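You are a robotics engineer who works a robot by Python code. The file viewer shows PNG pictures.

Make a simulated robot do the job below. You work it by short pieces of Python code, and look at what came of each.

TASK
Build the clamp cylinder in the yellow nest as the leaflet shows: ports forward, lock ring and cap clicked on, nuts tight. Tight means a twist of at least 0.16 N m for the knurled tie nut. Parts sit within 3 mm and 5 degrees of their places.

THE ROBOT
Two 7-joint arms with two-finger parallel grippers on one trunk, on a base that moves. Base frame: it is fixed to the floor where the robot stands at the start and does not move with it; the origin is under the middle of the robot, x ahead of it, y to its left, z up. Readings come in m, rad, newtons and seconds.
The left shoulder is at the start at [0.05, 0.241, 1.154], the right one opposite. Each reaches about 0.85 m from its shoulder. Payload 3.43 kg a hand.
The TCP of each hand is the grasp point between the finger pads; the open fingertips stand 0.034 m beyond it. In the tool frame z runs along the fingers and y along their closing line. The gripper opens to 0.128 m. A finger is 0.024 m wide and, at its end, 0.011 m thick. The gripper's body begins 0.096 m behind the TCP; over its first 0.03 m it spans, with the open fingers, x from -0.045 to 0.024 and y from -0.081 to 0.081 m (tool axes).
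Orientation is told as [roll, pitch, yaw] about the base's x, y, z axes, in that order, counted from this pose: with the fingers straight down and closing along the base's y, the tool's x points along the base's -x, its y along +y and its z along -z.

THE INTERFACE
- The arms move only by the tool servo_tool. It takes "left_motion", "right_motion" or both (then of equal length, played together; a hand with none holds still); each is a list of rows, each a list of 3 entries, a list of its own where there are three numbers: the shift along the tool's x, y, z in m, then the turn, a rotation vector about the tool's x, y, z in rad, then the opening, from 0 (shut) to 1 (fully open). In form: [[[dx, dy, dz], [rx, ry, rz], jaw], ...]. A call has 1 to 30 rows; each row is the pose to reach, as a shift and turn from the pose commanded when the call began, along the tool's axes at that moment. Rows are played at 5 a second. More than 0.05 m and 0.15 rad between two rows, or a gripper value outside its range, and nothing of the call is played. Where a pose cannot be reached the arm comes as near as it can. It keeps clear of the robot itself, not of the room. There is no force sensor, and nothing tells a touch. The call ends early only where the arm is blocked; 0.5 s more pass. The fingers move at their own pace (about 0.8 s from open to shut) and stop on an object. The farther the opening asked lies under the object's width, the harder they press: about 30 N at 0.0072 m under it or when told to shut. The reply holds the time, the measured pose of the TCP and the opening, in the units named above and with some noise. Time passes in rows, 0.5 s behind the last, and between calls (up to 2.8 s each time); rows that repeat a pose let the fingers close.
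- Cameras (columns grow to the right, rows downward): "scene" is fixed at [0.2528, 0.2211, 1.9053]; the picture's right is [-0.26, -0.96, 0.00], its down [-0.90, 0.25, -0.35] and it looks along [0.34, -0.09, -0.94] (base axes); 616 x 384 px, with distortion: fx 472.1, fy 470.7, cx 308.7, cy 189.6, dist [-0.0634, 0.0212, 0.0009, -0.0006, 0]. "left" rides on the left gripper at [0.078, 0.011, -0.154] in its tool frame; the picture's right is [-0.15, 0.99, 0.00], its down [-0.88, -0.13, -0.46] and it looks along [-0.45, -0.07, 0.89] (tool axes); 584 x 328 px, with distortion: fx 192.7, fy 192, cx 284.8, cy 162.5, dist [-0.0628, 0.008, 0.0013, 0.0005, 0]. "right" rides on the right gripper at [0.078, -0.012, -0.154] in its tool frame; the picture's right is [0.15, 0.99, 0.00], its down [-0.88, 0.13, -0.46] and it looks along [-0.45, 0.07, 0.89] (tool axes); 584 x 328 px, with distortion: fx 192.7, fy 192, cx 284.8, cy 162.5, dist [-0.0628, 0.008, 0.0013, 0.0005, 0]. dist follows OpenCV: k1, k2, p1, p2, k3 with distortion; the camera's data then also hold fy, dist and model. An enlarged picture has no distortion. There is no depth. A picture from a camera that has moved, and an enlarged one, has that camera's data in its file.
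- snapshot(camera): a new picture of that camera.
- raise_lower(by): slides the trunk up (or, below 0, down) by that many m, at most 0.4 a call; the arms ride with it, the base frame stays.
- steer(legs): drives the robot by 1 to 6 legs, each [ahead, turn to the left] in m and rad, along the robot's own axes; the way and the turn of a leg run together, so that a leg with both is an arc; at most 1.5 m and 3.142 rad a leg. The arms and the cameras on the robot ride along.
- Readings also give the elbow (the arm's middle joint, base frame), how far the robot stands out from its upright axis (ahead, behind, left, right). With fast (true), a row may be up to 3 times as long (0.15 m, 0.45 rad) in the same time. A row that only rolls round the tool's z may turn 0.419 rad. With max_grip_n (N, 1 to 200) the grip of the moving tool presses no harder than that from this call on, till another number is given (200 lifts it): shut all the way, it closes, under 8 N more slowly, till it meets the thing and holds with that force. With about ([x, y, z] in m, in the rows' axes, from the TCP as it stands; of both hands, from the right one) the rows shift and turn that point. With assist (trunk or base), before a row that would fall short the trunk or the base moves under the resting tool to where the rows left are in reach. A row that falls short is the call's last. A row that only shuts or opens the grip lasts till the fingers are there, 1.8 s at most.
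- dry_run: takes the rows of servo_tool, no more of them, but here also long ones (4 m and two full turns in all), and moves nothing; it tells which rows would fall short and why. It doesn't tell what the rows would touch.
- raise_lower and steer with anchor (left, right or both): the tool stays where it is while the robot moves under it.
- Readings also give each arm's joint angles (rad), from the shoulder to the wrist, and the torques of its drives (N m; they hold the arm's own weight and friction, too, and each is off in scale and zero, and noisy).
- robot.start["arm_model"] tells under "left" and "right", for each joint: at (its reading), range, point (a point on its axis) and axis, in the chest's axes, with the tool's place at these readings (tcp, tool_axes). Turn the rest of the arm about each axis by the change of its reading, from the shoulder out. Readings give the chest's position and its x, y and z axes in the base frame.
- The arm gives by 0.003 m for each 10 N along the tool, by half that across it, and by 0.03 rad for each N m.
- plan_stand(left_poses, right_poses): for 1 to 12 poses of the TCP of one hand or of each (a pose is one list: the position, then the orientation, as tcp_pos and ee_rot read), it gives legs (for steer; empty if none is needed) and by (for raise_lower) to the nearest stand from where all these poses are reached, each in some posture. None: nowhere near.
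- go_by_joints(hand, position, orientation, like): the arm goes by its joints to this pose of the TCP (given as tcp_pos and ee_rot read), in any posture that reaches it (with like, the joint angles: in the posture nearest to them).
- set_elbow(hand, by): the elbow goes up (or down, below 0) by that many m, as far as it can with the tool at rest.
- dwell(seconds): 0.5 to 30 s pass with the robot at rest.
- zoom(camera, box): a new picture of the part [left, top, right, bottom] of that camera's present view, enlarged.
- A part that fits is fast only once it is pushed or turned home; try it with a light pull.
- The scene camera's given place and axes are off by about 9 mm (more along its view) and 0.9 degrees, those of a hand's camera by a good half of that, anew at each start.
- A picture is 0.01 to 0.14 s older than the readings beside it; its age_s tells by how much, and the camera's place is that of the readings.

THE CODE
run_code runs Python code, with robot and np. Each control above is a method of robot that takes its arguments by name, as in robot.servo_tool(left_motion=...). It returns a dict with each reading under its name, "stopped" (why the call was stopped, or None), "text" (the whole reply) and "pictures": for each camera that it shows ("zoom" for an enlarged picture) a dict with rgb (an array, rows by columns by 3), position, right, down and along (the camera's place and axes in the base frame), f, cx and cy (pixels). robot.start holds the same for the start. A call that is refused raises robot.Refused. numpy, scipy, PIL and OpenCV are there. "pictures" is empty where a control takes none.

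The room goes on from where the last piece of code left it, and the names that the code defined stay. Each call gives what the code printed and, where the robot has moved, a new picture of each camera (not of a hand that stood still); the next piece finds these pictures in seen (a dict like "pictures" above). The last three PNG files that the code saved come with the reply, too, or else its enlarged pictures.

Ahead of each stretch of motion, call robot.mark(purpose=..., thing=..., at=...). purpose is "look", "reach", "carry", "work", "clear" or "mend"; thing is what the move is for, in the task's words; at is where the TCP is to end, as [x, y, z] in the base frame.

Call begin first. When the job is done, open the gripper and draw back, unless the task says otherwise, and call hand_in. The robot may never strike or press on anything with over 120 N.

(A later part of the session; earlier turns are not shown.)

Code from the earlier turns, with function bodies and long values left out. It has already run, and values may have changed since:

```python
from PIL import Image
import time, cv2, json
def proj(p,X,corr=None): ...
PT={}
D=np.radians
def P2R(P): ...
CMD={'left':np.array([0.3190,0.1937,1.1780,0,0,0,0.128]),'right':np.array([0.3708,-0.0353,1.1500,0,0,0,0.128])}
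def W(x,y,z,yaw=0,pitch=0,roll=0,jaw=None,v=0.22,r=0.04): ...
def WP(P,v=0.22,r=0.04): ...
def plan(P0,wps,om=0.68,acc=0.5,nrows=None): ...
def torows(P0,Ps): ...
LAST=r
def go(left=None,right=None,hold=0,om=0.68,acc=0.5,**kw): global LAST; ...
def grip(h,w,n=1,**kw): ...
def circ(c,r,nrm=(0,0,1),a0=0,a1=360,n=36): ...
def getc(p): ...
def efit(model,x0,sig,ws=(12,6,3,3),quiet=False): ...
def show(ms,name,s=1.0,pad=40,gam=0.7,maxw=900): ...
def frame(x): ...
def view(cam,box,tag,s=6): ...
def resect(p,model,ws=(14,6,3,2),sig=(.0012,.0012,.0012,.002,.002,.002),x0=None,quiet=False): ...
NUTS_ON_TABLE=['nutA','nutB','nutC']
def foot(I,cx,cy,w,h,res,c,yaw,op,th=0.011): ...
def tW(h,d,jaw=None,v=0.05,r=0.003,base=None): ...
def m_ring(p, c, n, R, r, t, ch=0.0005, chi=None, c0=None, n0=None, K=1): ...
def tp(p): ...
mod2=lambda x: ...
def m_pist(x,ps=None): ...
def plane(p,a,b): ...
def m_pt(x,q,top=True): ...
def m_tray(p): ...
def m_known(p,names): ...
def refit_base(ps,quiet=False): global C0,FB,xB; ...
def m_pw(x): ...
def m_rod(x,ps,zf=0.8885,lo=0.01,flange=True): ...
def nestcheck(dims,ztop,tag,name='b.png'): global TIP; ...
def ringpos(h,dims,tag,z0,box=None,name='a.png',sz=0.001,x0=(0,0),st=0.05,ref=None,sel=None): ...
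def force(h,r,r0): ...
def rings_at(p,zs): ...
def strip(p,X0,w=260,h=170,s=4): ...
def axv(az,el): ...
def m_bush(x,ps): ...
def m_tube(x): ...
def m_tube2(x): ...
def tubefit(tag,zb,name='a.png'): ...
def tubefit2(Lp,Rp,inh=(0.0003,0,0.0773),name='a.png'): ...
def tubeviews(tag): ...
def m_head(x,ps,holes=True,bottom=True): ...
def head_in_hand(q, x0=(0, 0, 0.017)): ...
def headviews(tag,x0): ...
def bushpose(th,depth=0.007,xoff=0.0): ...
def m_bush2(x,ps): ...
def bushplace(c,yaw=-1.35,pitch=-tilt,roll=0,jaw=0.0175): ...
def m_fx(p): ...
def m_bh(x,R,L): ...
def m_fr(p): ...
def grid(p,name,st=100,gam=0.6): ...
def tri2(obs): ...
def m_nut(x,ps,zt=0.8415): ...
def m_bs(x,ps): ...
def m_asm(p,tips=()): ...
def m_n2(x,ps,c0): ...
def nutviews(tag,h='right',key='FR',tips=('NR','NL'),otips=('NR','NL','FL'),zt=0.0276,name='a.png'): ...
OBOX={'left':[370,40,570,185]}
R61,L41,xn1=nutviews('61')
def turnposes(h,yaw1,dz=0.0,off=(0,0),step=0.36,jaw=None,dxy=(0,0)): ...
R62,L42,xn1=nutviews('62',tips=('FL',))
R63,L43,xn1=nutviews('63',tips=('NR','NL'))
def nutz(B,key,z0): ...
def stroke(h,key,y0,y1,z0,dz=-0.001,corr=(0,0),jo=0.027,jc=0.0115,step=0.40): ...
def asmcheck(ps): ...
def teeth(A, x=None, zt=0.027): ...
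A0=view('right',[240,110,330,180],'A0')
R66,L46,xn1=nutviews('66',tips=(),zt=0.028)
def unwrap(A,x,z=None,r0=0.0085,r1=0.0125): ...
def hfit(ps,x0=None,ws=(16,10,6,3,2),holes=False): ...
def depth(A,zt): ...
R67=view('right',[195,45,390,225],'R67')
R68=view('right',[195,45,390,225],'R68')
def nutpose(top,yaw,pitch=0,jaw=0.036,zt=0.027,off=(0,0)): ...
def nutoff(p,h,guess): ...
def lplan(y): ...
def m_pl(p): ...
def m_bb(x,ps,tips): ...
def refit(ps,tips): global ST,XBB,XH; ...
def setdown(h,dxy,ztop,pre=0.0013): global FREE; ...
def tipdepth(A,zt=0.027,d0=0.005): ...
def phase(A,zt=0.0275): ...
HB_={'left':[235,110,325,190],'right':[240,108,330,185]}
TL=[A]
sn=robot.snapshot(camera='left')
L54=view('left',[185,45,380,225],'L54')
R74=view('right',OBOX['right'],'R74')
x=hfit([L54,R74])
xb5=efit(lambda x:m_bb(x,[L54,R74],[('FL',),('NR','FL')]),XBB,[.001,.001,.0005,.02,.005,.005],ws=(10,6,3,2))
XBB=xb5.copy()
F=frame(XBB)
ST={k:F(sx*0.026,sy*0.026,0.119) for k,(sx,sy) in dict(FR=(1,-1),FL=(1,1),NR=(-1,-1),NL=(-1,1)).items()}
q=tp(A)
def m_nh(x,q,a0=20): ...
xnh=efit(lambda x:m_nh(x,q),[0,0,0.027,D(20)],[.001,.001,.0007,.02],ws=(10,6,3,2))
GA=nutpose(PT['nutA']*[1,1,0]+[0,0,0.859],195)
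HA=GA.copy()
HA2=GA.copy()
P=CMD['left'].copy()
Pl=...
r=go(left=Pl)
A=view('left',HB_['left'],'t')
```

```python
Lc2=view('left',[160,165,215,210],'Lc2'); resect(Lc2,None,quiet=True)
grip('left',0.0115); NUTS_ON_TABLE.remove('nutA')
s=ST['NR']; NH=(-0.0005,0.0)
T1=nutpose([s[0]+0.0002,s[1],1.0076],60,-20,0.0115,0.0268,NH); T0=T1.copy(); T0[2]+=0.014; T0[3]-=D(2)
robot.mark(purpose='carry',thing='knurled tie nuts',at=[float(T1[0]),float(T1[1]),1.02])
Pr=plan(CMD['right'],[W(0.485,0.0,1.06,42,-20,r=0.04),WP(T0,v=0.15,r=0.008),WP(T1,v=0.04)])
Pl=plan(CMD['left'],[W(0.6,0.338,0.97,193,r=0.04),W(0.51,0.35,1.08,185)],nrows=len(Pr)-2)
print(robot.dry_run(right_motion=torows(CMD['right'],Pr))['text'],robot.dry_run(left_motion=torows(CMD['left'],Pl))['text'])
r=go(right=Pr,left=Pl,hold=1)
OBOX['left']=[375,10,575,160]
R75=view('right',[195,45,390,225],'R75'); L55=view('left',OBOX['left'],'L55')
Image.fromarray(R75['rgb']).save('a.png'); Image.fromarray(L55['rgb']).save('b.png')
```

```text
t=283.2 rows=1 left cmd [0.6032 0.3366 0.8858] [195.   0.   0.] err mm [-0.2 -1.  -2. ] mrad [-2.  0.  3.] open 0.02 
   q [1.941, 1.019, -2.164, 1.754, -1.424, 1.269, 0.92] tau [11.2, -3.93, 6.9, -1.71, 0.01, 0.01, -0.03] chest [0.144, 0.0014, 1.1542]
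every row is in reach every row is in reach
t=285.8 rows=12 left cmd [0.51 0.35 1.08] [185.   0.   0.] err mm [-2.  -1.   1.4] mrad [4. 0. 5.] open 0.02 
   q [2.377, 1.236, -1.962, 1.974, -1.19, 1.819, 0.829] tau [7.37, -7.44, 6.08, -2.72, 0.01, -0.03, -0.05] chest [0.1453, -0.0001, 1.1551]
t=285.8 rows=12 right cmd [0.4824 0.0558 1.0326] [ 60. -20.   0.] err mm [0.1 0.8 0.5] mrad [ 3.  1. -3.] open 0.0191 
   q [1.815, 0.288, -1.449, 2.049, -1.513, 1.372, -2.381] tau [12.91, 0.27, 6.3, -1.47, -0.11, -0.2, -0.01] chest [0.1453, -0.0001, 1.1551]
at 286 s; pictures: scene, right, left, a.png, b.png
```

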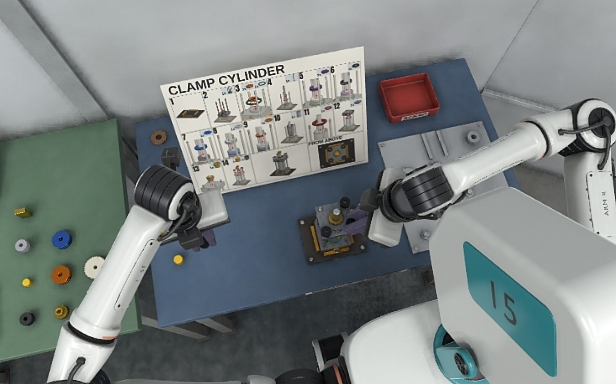

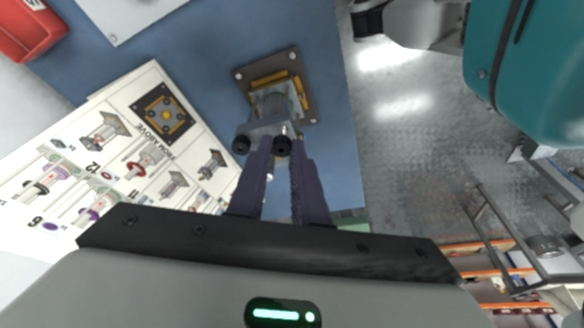

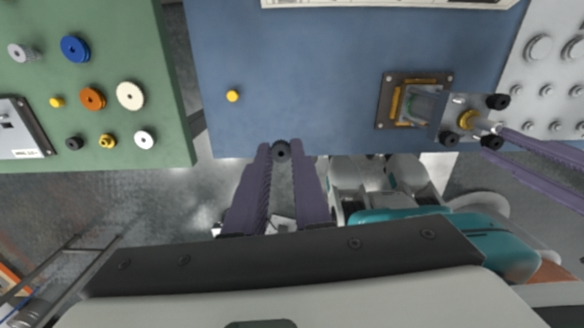

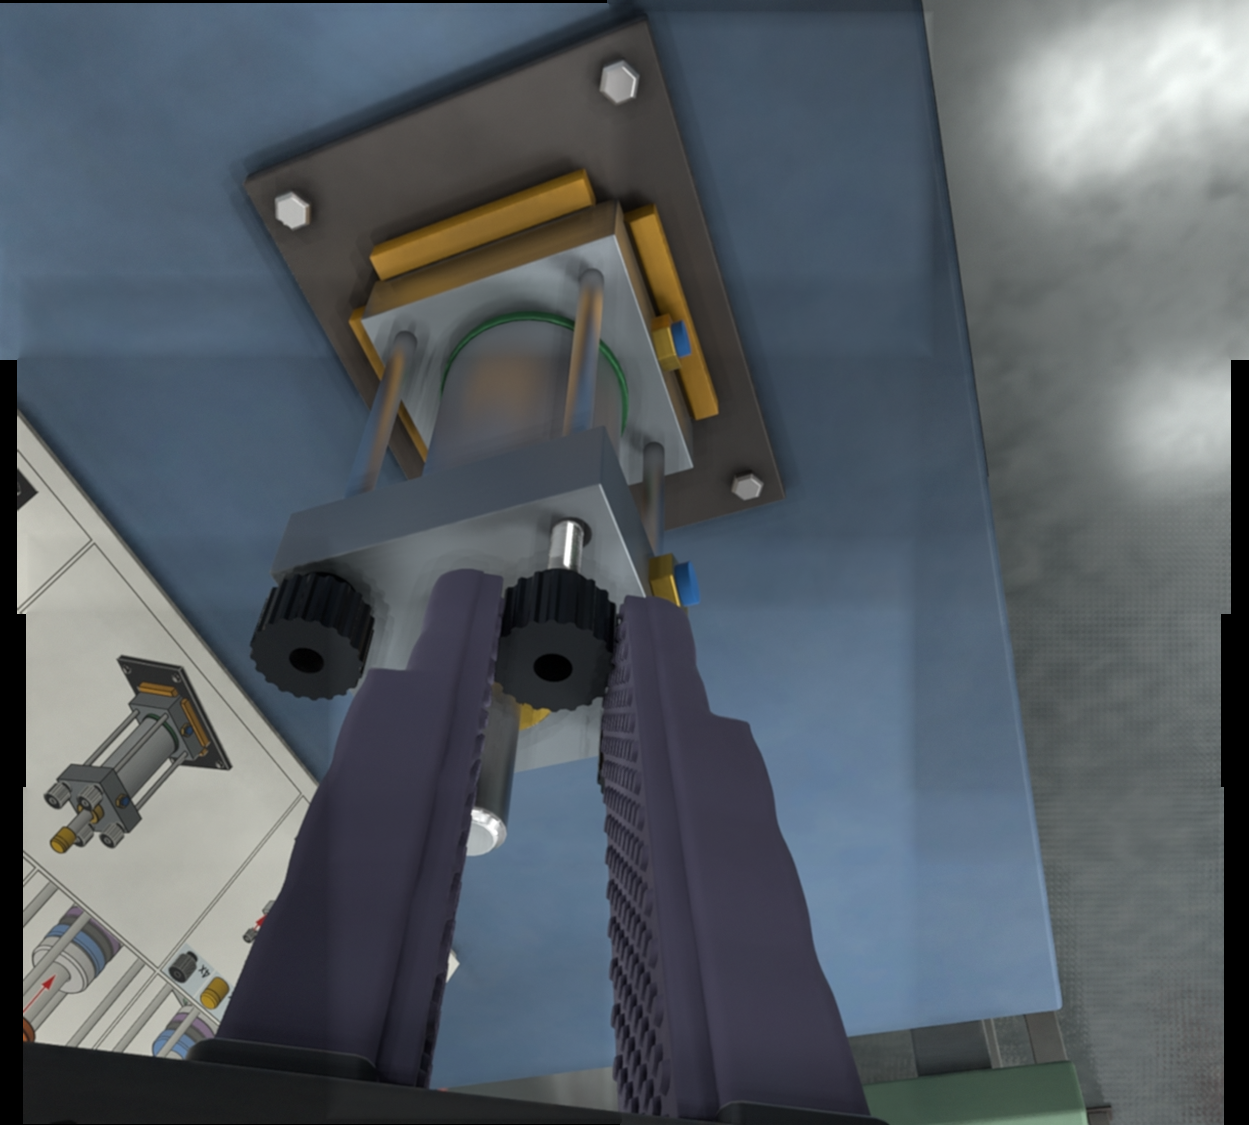

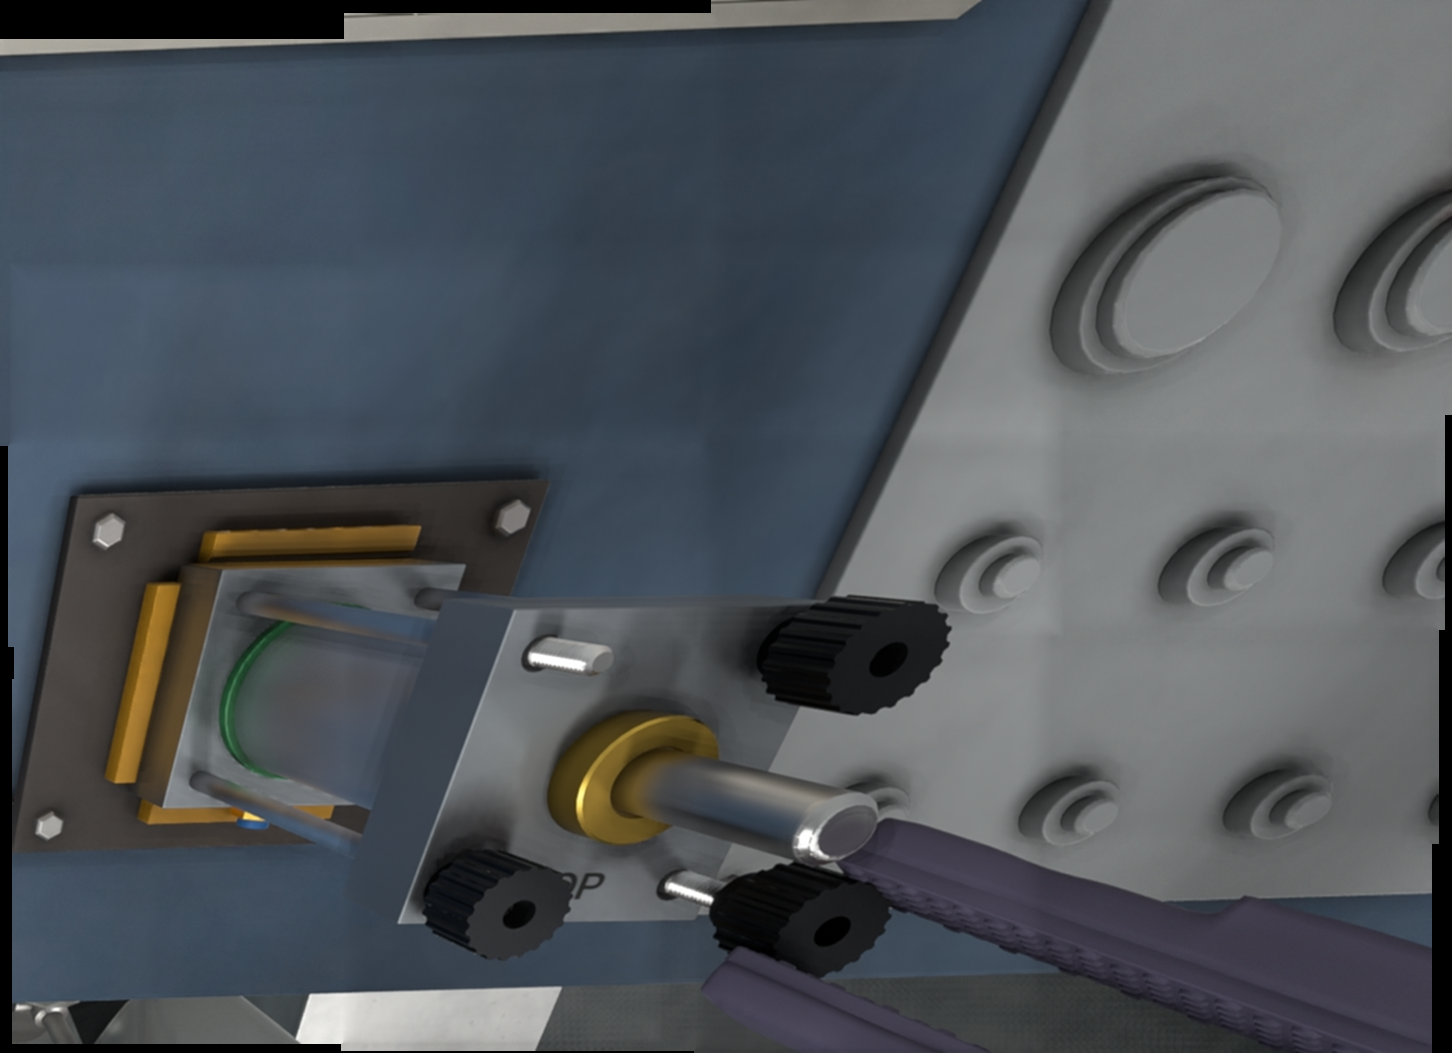

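```python
OBOX['left']=[370,45,550,170]
L55=view('left',OBOX['left'],'L55')
for p in(R75,L55): resect(p,m_pl)
refit([R75,L55],[(),('FL',)])
pt,Rt=resect(R75,lambda p:m_asm(p)); resect(L55,lambda p:m_asm(p,('FL',)))
c0=pt+Rt@[-0.0005,0,0.0268]
xn3=efit(lambda x:m_n2(x,[R75,L55],c0),[*c0,0,0],[.001,.001,.001,.02,.02],ws=(10,6,3,2)); print('in tool',Rt.T@(xn3[:3]-pt),'off stud mm',1e3*(xn3[:3]-ST['NR']),np.degrees(xn3[3:]))
show(m_n2(xn3,[R75,L55],c0),'a.png',s=4,pad=40,gam=0.45)
c1=ST['FR']+[0,0,0.0044]; x=efit(lambda x:m_n2(x,[R75,L55],c1),[*c1,0,0],[.001,.001,.001,.001,.001],ws=(8,4,2),quiet=True); print('FR',1e3*(x[:3]-ST['FR']))
print('NL top',nutz(L55,'NL',0.991),'FR top',nutz(L55,'FR',0.991))
```

```text
R75 true-cmd mm [0.65 1.12 0.09] mrad [ 2.9  0.1 -4.1] true-read [ 0.6  0.4 -0.4]
L55 true-cmd mm [-1.03 -0.76  0.69] mrad [3.2 1.  4.4] true-read [ 1.   0.2 -0.7]
fit [ 0.5138  0.0893  0.8679 -0.0342  0.001   0.0013] 
  sd [0.0001 0.0001 0.0001 0.0032 0.0013 0.0013] med res px 0.23 used 53/68
{'FR': array([0.5391, 0.0623, 0.9868]), 'FL': array([0.5409, 0.1142, 0.9869]), 'NR': array([0.4871, 0.064 , 0.9869]), 'NL': array([0.4889, 0.116 , 0.9869])}
fit [ 0.5135  0.0895  0.972  -0.0395 -0.0041 -0.0052  0.0197  0.0037  0.0104] 
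  sd [0.0001 0.0001 0.0001 0.0027 0.0029 0.0043 0.     0.0001 0.0001] med res px 0.17 used 63/152
head moved mm [-0.05 -0.17  0.26] yaw,roll,pitch deg [ 0.05 -0.08  0.06]
R75 true-cmd mm [ 0.68  1.27 -0.01] mrad [ 2.5  0.  -3.8] true-read [ 0.6  0.5 -0.5]
L55 true-cmd mm [-1.17 -0.83  0.68] mrad [3.4 0.8 4.7] true-read [ 0.8  0.2 -0.7]
fit [ 0.4882  0.0656  1.0074 -0.0002 -0.0024] 
  sd [0.0001 0.0001 0.0001 0.0136 0.0151] med res px 0.32 used 44/88
in tool [-0.0006 -0.0001  0.0271] off stud mm [ 1.0546  1.5729 20.4818] [-0.0125 -0.136 ]
FR [-0.0615 -0.1269  4.5845]
NL top 0.9913966439267043 FR top 0.9916178096191904
at 286 s; pictures: a.png
```

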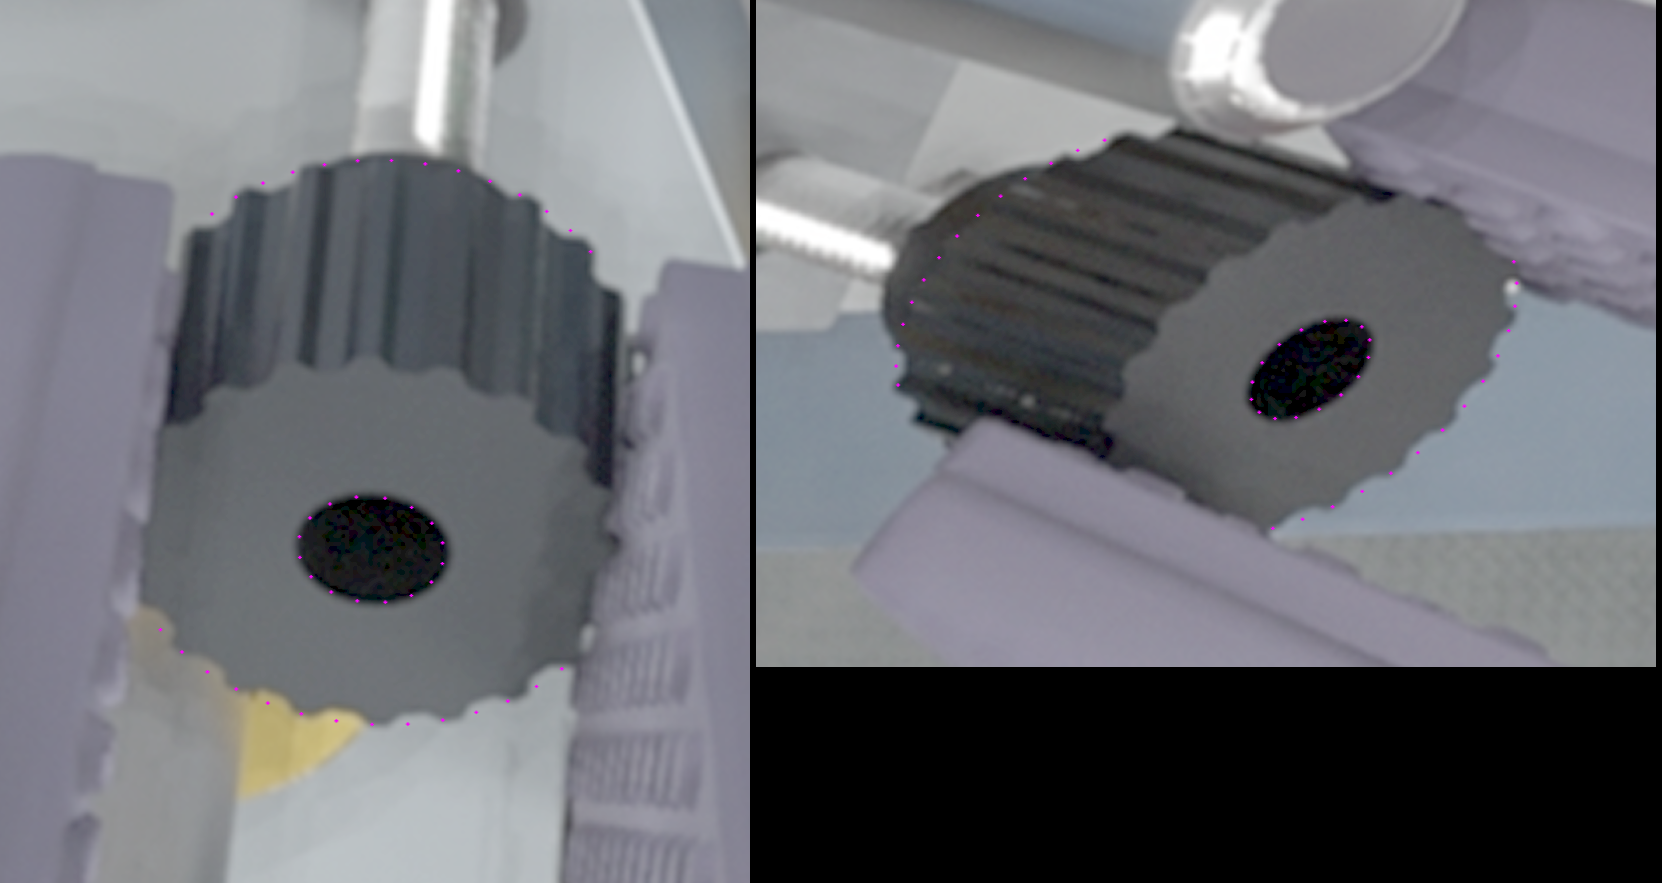

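```python
ok=setdown('right',(-0.0008,-0.0011),1.0074,pre=0.0008)
s=ST['NR']
for y0,y1 in((78,-276),(86,-270),(72,-284)):
    test=np.array([[s[0],s[1],1.021,D(y),0,0,0.028] for y in(y0,0,-90,-180,-240,y1)]); print(y0,y1,robot.dry_run(right_motion=torows(CMD['right'],test))['text'])
R76=view('right',[195,45,390,225],'R76'); L56=view('left',OBOX['left'],'L56')
pt,Rt=resect(R76,lambda p:m_asm(p)); resect(L56,lambda p:m_asm(p,('FL',)),quiet=True); c0=pt+Rt@[-0.0006,0,0.0271]
xn3=efit(lambda x:m_n2(x,[R76,L56],c0),[*c0,0,0],[.001,.001,.001,.02,.02],ws=(8,5,3,2)); print('off stud mm',1e3*(xn3[:3]-ST['NR']),np.degrees(xn3[3:]))
show(m_n2(xn3,[R76,L56],c0),'a.png',s=3,pad=70,gam=0.45)
```

```text
t=286.7 rows=3 right cmd [0.4816 0.0547 1.027 ] [ 60. -20.   0.] err mm [0.8 0.1 0.4] mrad [-0.  1. -4.] open 0.0191 
   q [1.806, 0.293, -1.457, 2.061, -1.525, 1.367, -2.375] tau [12.38, 0.55, 6.18, -1.56, -0.23, -0.4, 0.02] chest [0.1453, -0.0002, 1.1551]
[ 0.717   0.5402 -1.0743]
t=287.8 rows=3 right cmd [0.4816 0.0547 1.0197] [ 60. -20.   0.] err mm [0.1 0.7 0.6] mrad [ 2.  1. -7.] open 0.0191 
   q [1.819, 0.297, -1.478, 2.068, -1.524, 1.344, -2.374] tau [11.17, 1.27, 5.52, -0.91, -0.06, -0.05, -0.05] chest [0.1436, -0.0001, 1.1517]
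[ 0.2253 -1.6004 -2.928 ]
78 -276 every row is in reach
86 -270 every row is in reach
72 -284 every row is in reach
R76 true-cmd mm [0.29 0.02 0.84] mrad [ 3.5 -0.1 -5.5] true-read [ 0.2 -0.6  0.3]
fit [ 0.487   0.0634  0.9951  0.0006 -0.0003] 
  sd [0.0001 0.0001 0.0001 0.0142 0.0162] med res px 0.53 used 41/88
off stud mm [-0.0761 -0.6359  8.1835] [ 0.0319 -0.0178]
at 288 s; pictures: scene, right, a.png
```

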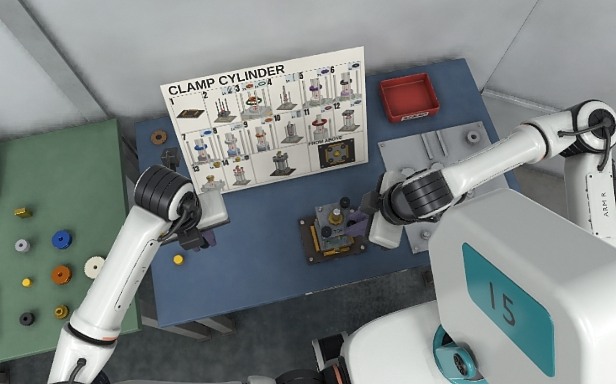

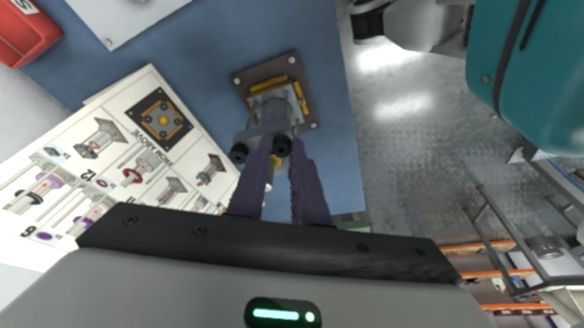

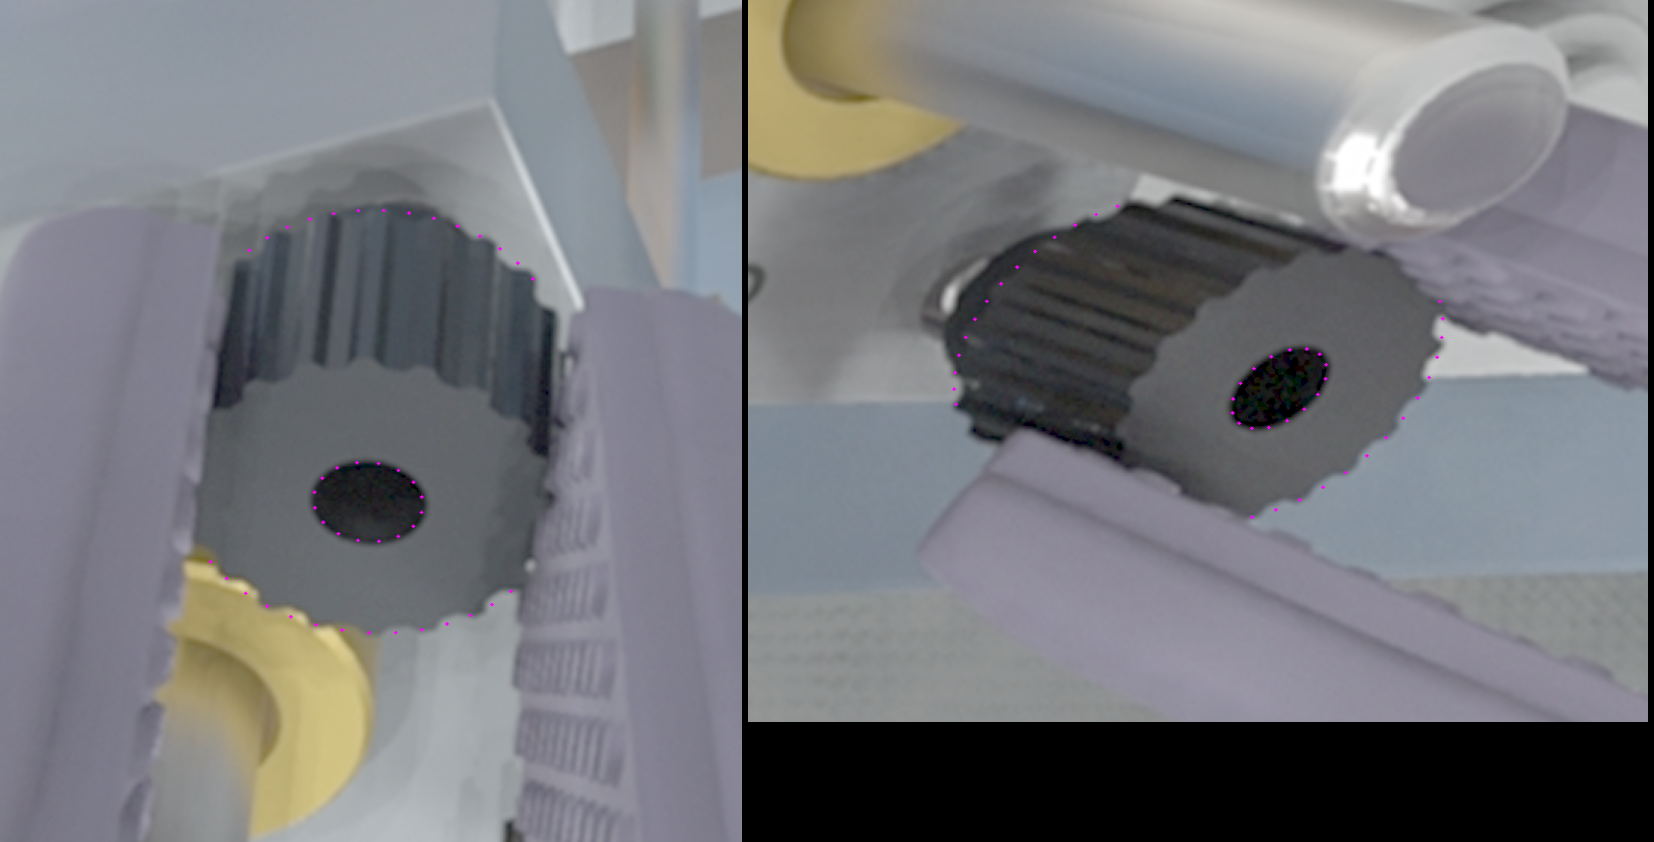

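```python
for y0,y1 in((86,-286),(90,-290)):
    test=np.array([[s[0],s[1],1.021,D(y),0,0,0.028] for y in(y0,0,-90,-180,-240,y1,-180,-90,0,y0)]); print(y0,y1,robot.dry_run(right_motion=torows(CMD['right'],test))['text'])
robot.mark(purpose='work',thing='knurled tie nut',at=[float(s[0]),float(s[1]),1.018])
P=CMD['right'].copy(); P[6]=0.029; c=P[:3]+P2R(P)@[0,0,0.027]; c1=np.array([s[0],s[1],1.0215-0.027]); rows=[P]
for t in(0.15,0.4,0.65,0.88,1.0):
    rows.append(nutpose(c+(c1-c)*t,60+26*t,-20*(1-t),0.029))
cl=rows[-1].copy(); cl[6]=0.0115
go(right=np.array(rows+[cl]))
A=view('right',HB_['right'],'t'); print(phase(A),tipdepth(A,0.027,0.0083))
T=turnposes('right',-284,dz=-0.001,step=0.4); T[:,2]-=0.0012*np.minimum(1,np.arange(1,len(T)+1)/2)
r=go(right=T)
R77,L57,xn3=nutviews('77',key='NR',tips=('FL',),otips=('FL',),zt=0.0265); print(tipdepth(R77,0.027,0.0075))
```

```text
86 -286 right hand would fall short: row 7 (row 7: the arm would meet the robot's body; short by 0.001 m and 4.084 rad; another posture of the arm reaches the last pose; with assist the robot looks for a place from which the rows are in reach)
90 -290 right hand would fall short: row 6, 7 (row 6: the arm would meet the robot's body; short by 0.0 m and 0.803 rad; another posture of the arm reaches the last pose; with assist the robot looks for a place from which the rows are in reach)
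t=290.5 rows=7 right cmd [0.4871 0.064  1.0215] [86. -0.  0.] err mm [ 0.7 -0.   1.7] mrad [2. 4. 2.] open 0.0197 
   q [1.836, 0.049, -1.487, 1.681, -1.295, 1.632, -2.991] tau [13.05, 2.1, 6.14, -1.58, 0.02, -0.11, -0.06] chest [0.1437, -0.0001, 1.1518]
(8.7, 0.11, array([ 0.7,  0.1, 27.7])) 7.87
t=294.6 rows=18 right cmd [0.4871 0.064  1.0193] [-284.   -0.    0.] err mm [0.6 0.1 2.4] mrad [ 4.  1. -9.] open 0.0197 
   q [2.635, -0.225, -2.272, 1.686, -0.295, 0.977, 2.857] tau [8.95, 6.41, 0.37, -3.51, 0.15, -0.13, -0.03] chest [0.144, -0.0002, 1.1533]
A77 true-cmd mm [0.36 0.33 2.16] mrad [ 3.4  1.6 -8.5] true-read [-0.2  0.3 -0.2]
nut top 0.9943 in tool [ 0.75  0.11 27.15] off stud mm [ 0.03 -0.27  7.43] tilt [0.2 0.2]
6.78
at 295 s; pictures: scene, right, a.png
```

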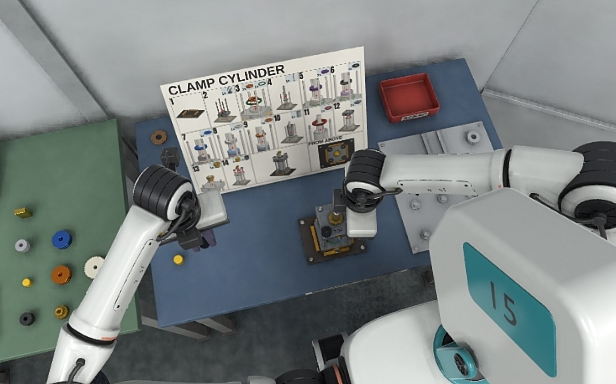

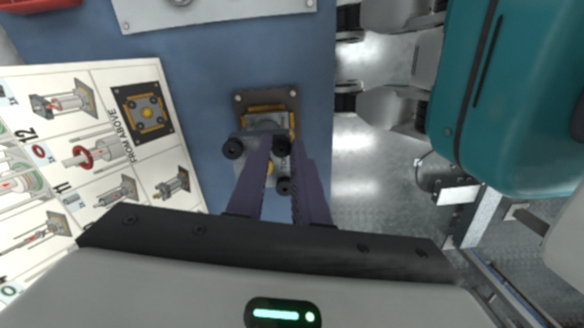

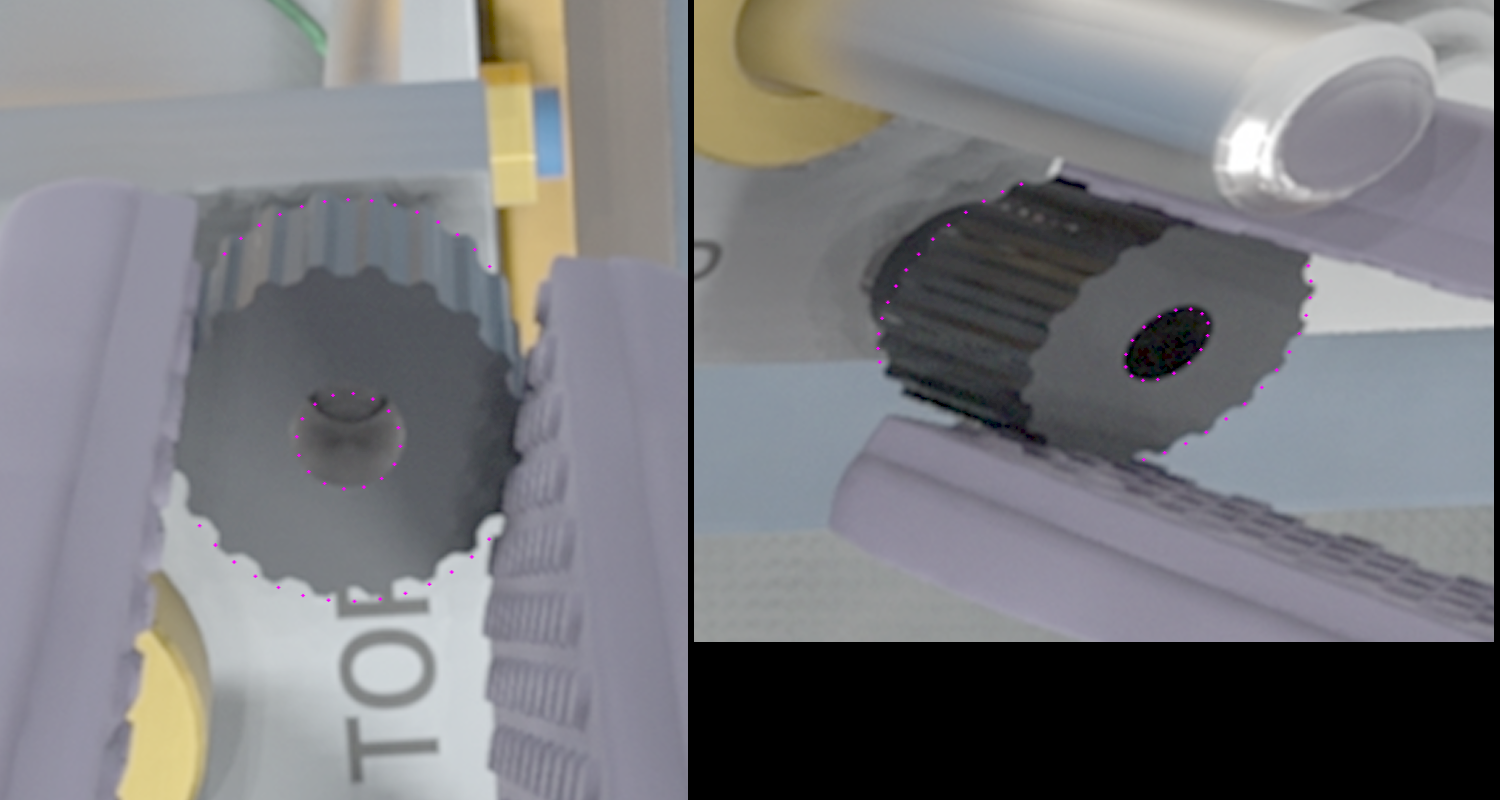

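```python
print(robot.dry_run(right_motion=torows(CMD['right'],turnposes('right',86,step=0.4)))['text'])
for y1 in(-284,-284,-224):
    r=stroke('right','NR',86,y1,1.0195,corr=(-0.0002,-0.0002),dz=-0.001)
    if r['stopped']: break
    A=view('right',HB_['right'],'t'); print('depth',tipdepth(A,0.027,0.0055),phase(A))
R78=view('right',[195,45,390,225],'R78'); L58=view('left',OBOX['left'],'L58')
for p in(R78,L58): resect(p,m_pl)
x=hfit([R78,L58]); show(m_head(x,[R78,L58],holes=False),'b.png',s=1.9,pad=90)
```

```text
every row is in reach
t=299.9 rows=20 right cmd [0.4869 0.0638 1.0195] [86. -0.  0.] err mm [0.2 0.6 0.2] mrad [-1. -3. -3.] open 0.0193 
   q [1.796, 0.042, -1.466, 1.689, -1.337, 1.656, -2.972] tau [14.02, 1.16, 5.64, -0.97, 0.16, -0.07, -0.05] chest [0.1427, -0.0003, 1.1541]
t=303.9 rows=18 right cmd [0.4869 0.0638 1.0185] [-284.   -0.    0.] err mm [0.9 0.7 0.5] mrad [ 2.  1. -6.] open 0.0193 
   q [2.611, -0.209, -2.25, 1.688, -0.344, 0.983, 2.892] tau [10.69, 6.25, 2.26, -3.98, 0.7, 0.08, 0.03] chest [0.1431, 0.0002, 1.1538]
depth 6.41 (3.1, 0.15, array([ 0.5,  0.2, 27.6]))
t=309.1 rows=20 right cmd [0.4869 0.0638 1.0195] [86. -0.  0.] err mm [ 0.7  0.8 -0.4] mrad [ 4. -4.  4.] open 0.0198 
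   q [1.778, 0.044, -1.452, 1.695, -1.353, 1.667, -2.972] tau [13.63, 0.87, 6.2, -0.77, 0.28, -0.06, 0.02] chest [0.1443, 0.0002, 1.1547]
t=313.1 rows=18 right cmd [0.4869 0.0638 1.0185] [-284.   -0.    0.] err mm [-1.1  0.9 -1.3] mrad [ 7. -2. -0.] open 0.0193 
   q [2.599, -0.197, -2.241, 1.698, -0.368, 0.976, 2.906] tau [11.21, 7.15, 1.47, -4.51, 0.18, 0.32, 0.08] chest [0.1433, 0.0007, 1.155]
depth 5.48 (6.5, 0.15, array([ 0.2,  0.3, 27.5]))
t=318.4 rows=20 right cmd [0.4869 0.0638 1.0195] [86. -0.  0.] err mm [0.4 0.1 0. ] mrad [-1. -2. -4.] open 0.02 
   q [1.782, 0.045, -1.454, 1.691, -1.346, 1.669, -2.971] tau [13.75, 1.34, 6.51, -0.63, 0.06, -0.05, -0.01] chest [0.1437, -0.0002, 1.1552]
t=321.8 rows=15 right cmd [0.4869 0.0638 1.0185] [-224.   -0.    0.] err mm [-0.5 -0.2  2. ] mrad [ 1. -3. -6.] open 0.02 
   q [2.396, -0.07, -2.044, 1.695, -0.707, 1.11, 2.114] tau [11.28, 3.85, 4.42, -3.04, 0.79, -0.33, -0.01] chest [0.1436, -0.0002, 1.1543]
depth 4.69 (14.8, 0.13, array([ 0.6, -0. , 27.6]))
R78 true-cmd mm [-0.53 -0.07  0.99] mrad [ 1.8 -3.7 -3.2] true-read [-0.   0.2 -1. ]
L58 true-cmd mm [-0.88 -0.65  0.49] mrad [-3.6  4.  -4. ] true-read [ 0.8  0.2 -0.7]
fit [ 0.5133  0.0891  0.9719 -0.0377 -0.0038 -0.0041  0.0197  0.0037  0.0104] 
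  sd [0.0001 0.0001 0.0001 0.0029 0.003  0.0049 0.     0.0001 0.0001] med res px 0.18 used 63/142
head moved mm [-0.16 -0.32 -0.07] yaw,roll,pitch deg [0.1  0.02 0.06]
at 322 s; pictures: scene, right, b.png
```

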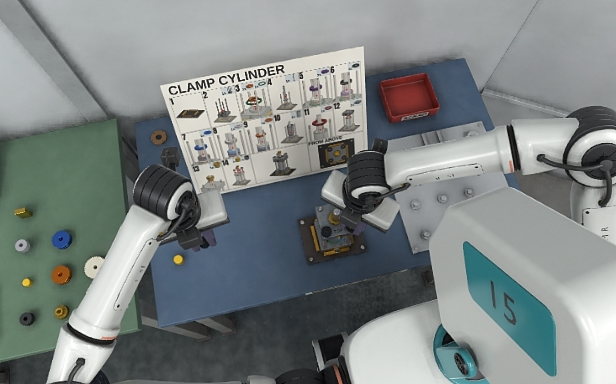

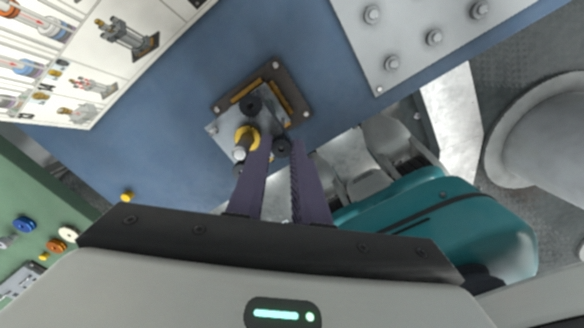

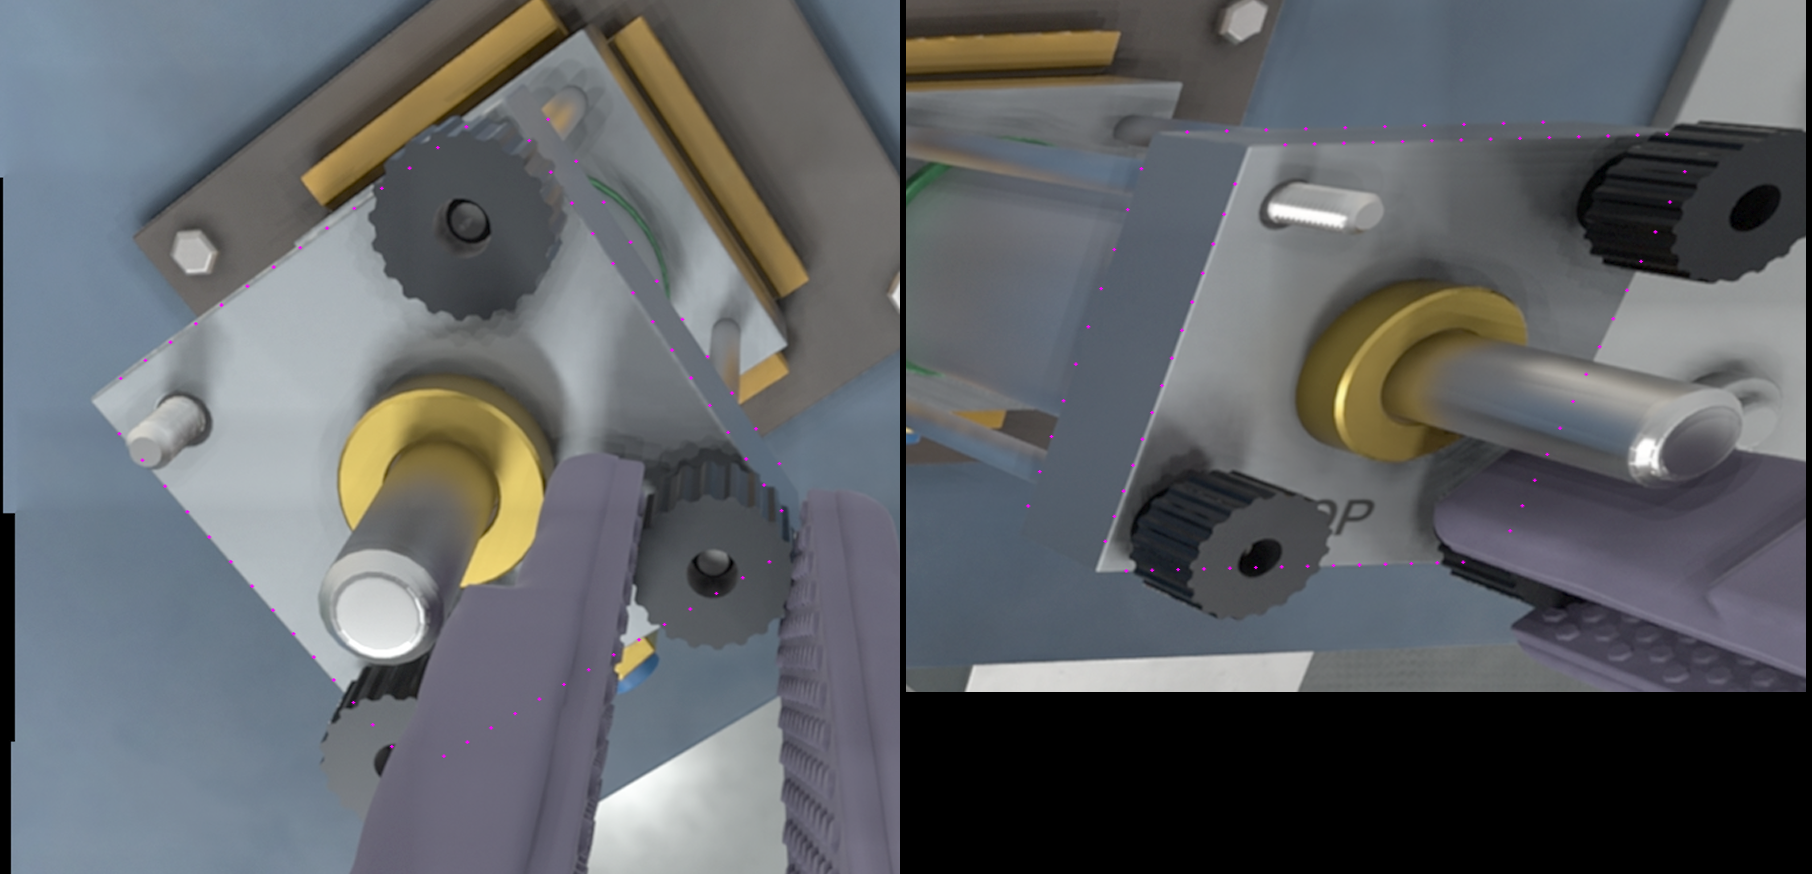

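```python
for y in(-259,-284):
    r=go(right=turnposes('right',y,dz=0.0,step=0.2)); A=view('right',HB_['right'],'t'); print(y,'tau7',r['right_joint torques'][-1],phase(A),tipdepth(A,0.027,0.004))
    if abs(r['right_joint torques'][-1]+0.02)>0.27: break
R79=view('right',[195,45,390,225],'R79'); L59=view('left',OBOX['left'],'L59')
for p in(R79,L59): resect(p,m_pl)
x=hfit([R79,L59]); show(m_head(x,[R79,L59],holes=False),'b.png',s=1.9,pad=90)
```

```text
t=323.0 rows=5 right cmd [0.4869 0.0638 1.0185] [-259.   -0.    0.] err mm [0.5 0.8 2.1] mrad [4. 5. 6.] open 0.0191 
   q [2.508, -0.134, -2.155, 1.688, -0.522, 1.035, 2.576] tau [11.09, 5.67, 1.98, -4.92, -0.05, -0.02, 0.0] chest [0.1431, -0.0001, 1.1538]
-259 tau7 0.0 (5.4, 0.14, array([ 1.3,  0. , 27.9])) 4.52
t=324.2 rows=4 right cmd [0.4869 0.0638 1.0185] [-284.   -0.    0.] err mm [0.8 0.9 2. ] mrad [-3.  1.  7.] open 0.019 
   q [2.585, -0.195, -2.231, 1.682, -0.387, 0.998, 2.913] tau [9.88, 6.4, 0.35, -4.72, -0.2, -0.14, 0.2] chest [0.1429, 0.0013, 1.154]
-284 tau7 0.2 (2.4, 0.13, array([ 0.9,  0.3, 27.8])) 4.38
R79 true-cmd mm [0.23 0.91 0.5 ] mrad [-2.6  0.7  6.5] true-read [-0.6  0.1 -1.5]
L59 true-cmd mm [-1.44 -0.84  0.37] mrad [-3.5  3.3 -4.2] true-read [ 0.8  0.1 -1. ]
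fit [ 0.5137  0.0894  0.9719 -0.0473 -0.001  -0.0021  0.0196  0.0037  0.0104] 
  sd [0.0001 0.0001 0.0001 0.0027 0.0027 0.0047 0.     0.0001 0.0001] med res px 0.20 used 77/142
head moved mm [ 0.21 -0.08 -0.12] yaw,roll,pitch deg [-0.45  0.18  0.18]
at 324 s; pictures: scene, right, b.png
```

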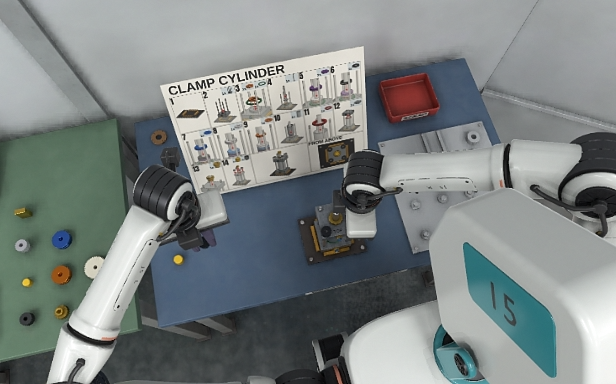

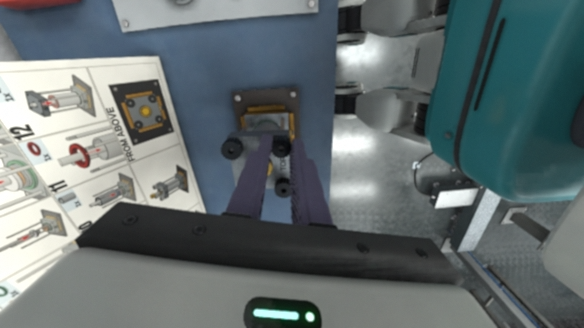

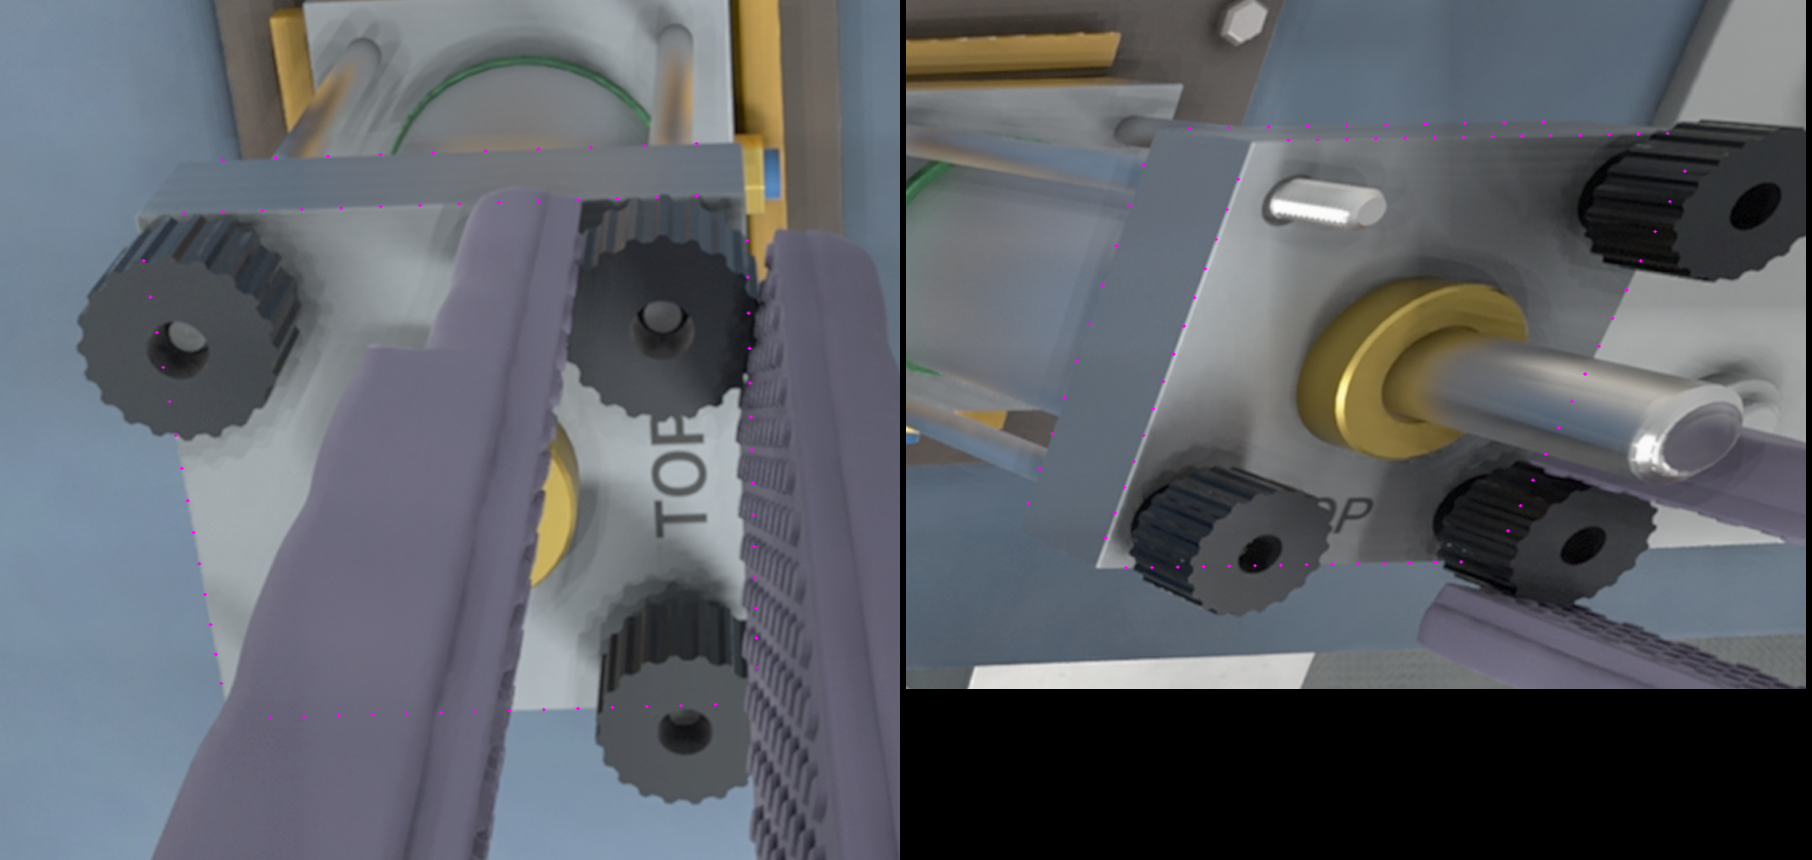

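```python
XH=x.copy()
for p in(R79,L59): resect(p,m_pl,quiet=True)
XBB=efit(lambda x:m_bb(x,[R79,L59],[(),('FL',)]),XBB,[.0005,.0005,.0001,.01,.001,.001],ws=(8,4,2)); F=frame(XBB)
ST={k:F(sx*0.026,sy*0.026,0.119) for k,(sx,sy) in dict(FR=(1,-1),FL=(1,1),NR=(-1,-1),NL=(-1,1)).items()}; print(ST)
def hop(h,key,yaw,mid,corr=(0,0),z=1.0185,om=1.2):
    s=ST[key]; P=CMD[h].copy(); y0=np.degrees(P[3]); grip(h,0.028)
    robot.mark(purpose='reach',thing='knurled tie nut',at=[float(s[0]),float(s[1]),z])
    wp=[W(P[0],P[1],1.036,y0,jaw=0.028,v=0.08,r=0.004),W(mid[0],mid[1],1.038,(y0+yaw)/2,v=0.12,r=0.02),W(s[0]+corr[0],s[1]+corr[1],1.036,yaw,v=0.12,r=0.004),W(s[0]+corr[0],s[1]+corr[1],z,yaw,v=0.04)]
    Ps=plan(CMD[h],wp)
    rod=np.array([0.514,0.089]); cl=[]
    for p in Ps:
        d=P2R(p).T@np.r_[rod-p[:2],0]; cl.append(np.hypot(max(abs(d[0])-0.012,0),max(abs(d[1])-0.0245,0))-0.007)
    print('rod clearance mm',np.round(1e3*min(cl),1))
    if min(cl)<0.003: return None
    c=Ps[-1].copy(); c[6]=0.0115
    return go(**{h:np.vstack([Ps,[c]])})
def tighten(h,n=6,st=15.0,first=None):
    A=view(h,HB_[h],'t'); p0=phase(A); print('start',p0,LAST[h+'_joint torques'][-1]); tot=0
    for i in range(n):
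        y=np.degrees(CMD[h][3])-st
        r=go(**{h:turnposes(h,y,step=0.14)}); A=view(h,HB_[h],'t'); p1=phase(A); sl=(p0[0]-p1[0]+1.5)%18-1.5; p0=p1; tot+=st-sl
        print('  yaw %.0f tau7 %.2f slip %.1f nut turned %.1f'%(y,r[h+'_joint torques'][-1],sl,tot),p1)
        if sl>st*0.65: break
    return A
robot.mark(purpose='clear',thing='knurled tie nut',at=[0.487,0.064,1.036])
r=hop('right','FR',-175,(0.513,0.043),corr=(0,-0.0002))
if r is not None:
    robot.mark(purpose='work',thing='knurled tie nut',at=[float(v) for v in CMD['right'][:3]])
    A=tighten('right'); Image.fromarray((255*(A['rgb']/255.)**0.5).astype(np.uint8)).save('a.png')
```

```text
fit [ 0.5142  0.0891  0.8678 -0.0381  0.0009  0.0012] 
  sd [0.0001 0.0001 0.0001 0.0033 0.0009 0.0009] med res px 0.26 used 40/54
{'FR': array([0.5393, 0.0621, 0.9868]), 'FL': array([0.5413, 0.114 , 0.9868]), 'NR': array([0.4873, 0.064 , 0.9868]), 'NL': array([0.4893, 0.116 , 0.9869])}
t=324.9 rows=1 right cmd [0.4869 0.0638 1.0185] [-284.   -0.    0.] err mm [ 1.4 -0.1 -1.1] mrad [-2.  1.  1.] open 0.0285 
   q [2.583, -0.195, -2.232, 1.681, -0.387, 0.998, 2.915] tau [10.02, 6.21, 1.88, -4.24, 0.06, -0.03, -0.04] chest [0.1432, 0.0013, 1.1539]
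rod clearance mm 4.7
t=329.5 rows=20 right cmd [0.5393 0.0619 1.0185] [-175.    0.    0.] err mm [-0.2  0.5  1.8] mrad [-2.  1. -2.] open 0.02 
   q [2.19, -0.021, -1.948, 1.513, -0.897, 1.292, 1.225] tau [13.24, 4.43, 4.68, -3.63, 0.11, 0.16, -0.1] chest [0.1433, 0.0014, 1.1539]
start (2.2, 0.13, array([ 0.9,  0. , 27.6])) -0.1
t=330.4 rows=3 right cmd [0.5393 0.0619 1.0185] [-190.    0.    0.] err mm [-0.1  0.3  1.8] mrad [-0.  4.  6.] open 0.02 
   q [2.22, -0.035, -1.983, 1.51, -0.855, 1.267, 1.457] tau [12.98, 3.36, 4.14, -3.62, 0.12, -0.62, 0.1] chest [0.1431, 0.001, 1.154]
  yaw -190 tau7 0.10 slip -0.2 nut turned 15.2 (2.4, 0.15, array([ 0.9, -0.1, 27.8]))
t=331.3 rows=3 right cmd [0.5393 0.0619 1.0185] [-205.    0.    0.] err mm [-0.7  0.5  1.6] mrad [ 1.  0. -2.] open 0.0201 
   q [2.258, -0.049, -2.023, 1.518, -0.808, 1.23, 1.705] tau [11.14, 2.73, 3.17, -2.65, 0.4, -0.2, 0.13] chest [0.1431, 0.0012, 1.154]
  yaw -205 tau7 0.13 slip 4.1 nut turned 26.1 (16.3, 0.15, array([ 1.4, -0. , 27.9]))
t=332.1 rows=3 right cmd [0.5393 0.0619 1.0185] [-220.    0.    0.] err mm [-0.6  0.   1.3] mrad [ 4. -5.  6.] open 0.0195 
   q [2.306, -0.072, -2.077, 1.52, -0.74, 1.19, 1.916] tau [12.28, 3.77, 2.99, -3.1, 0.26, -0.2, 0.08] chest [0.1435, -0.0002, 1.1526]
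  yaw -220 tau7 0.08 slip 12.1 nut turned 29.0 (4.2, 0.16, array([ 1.3, -0. , 27.7]))
at 332 s; pictures: scene, right, a.png
```

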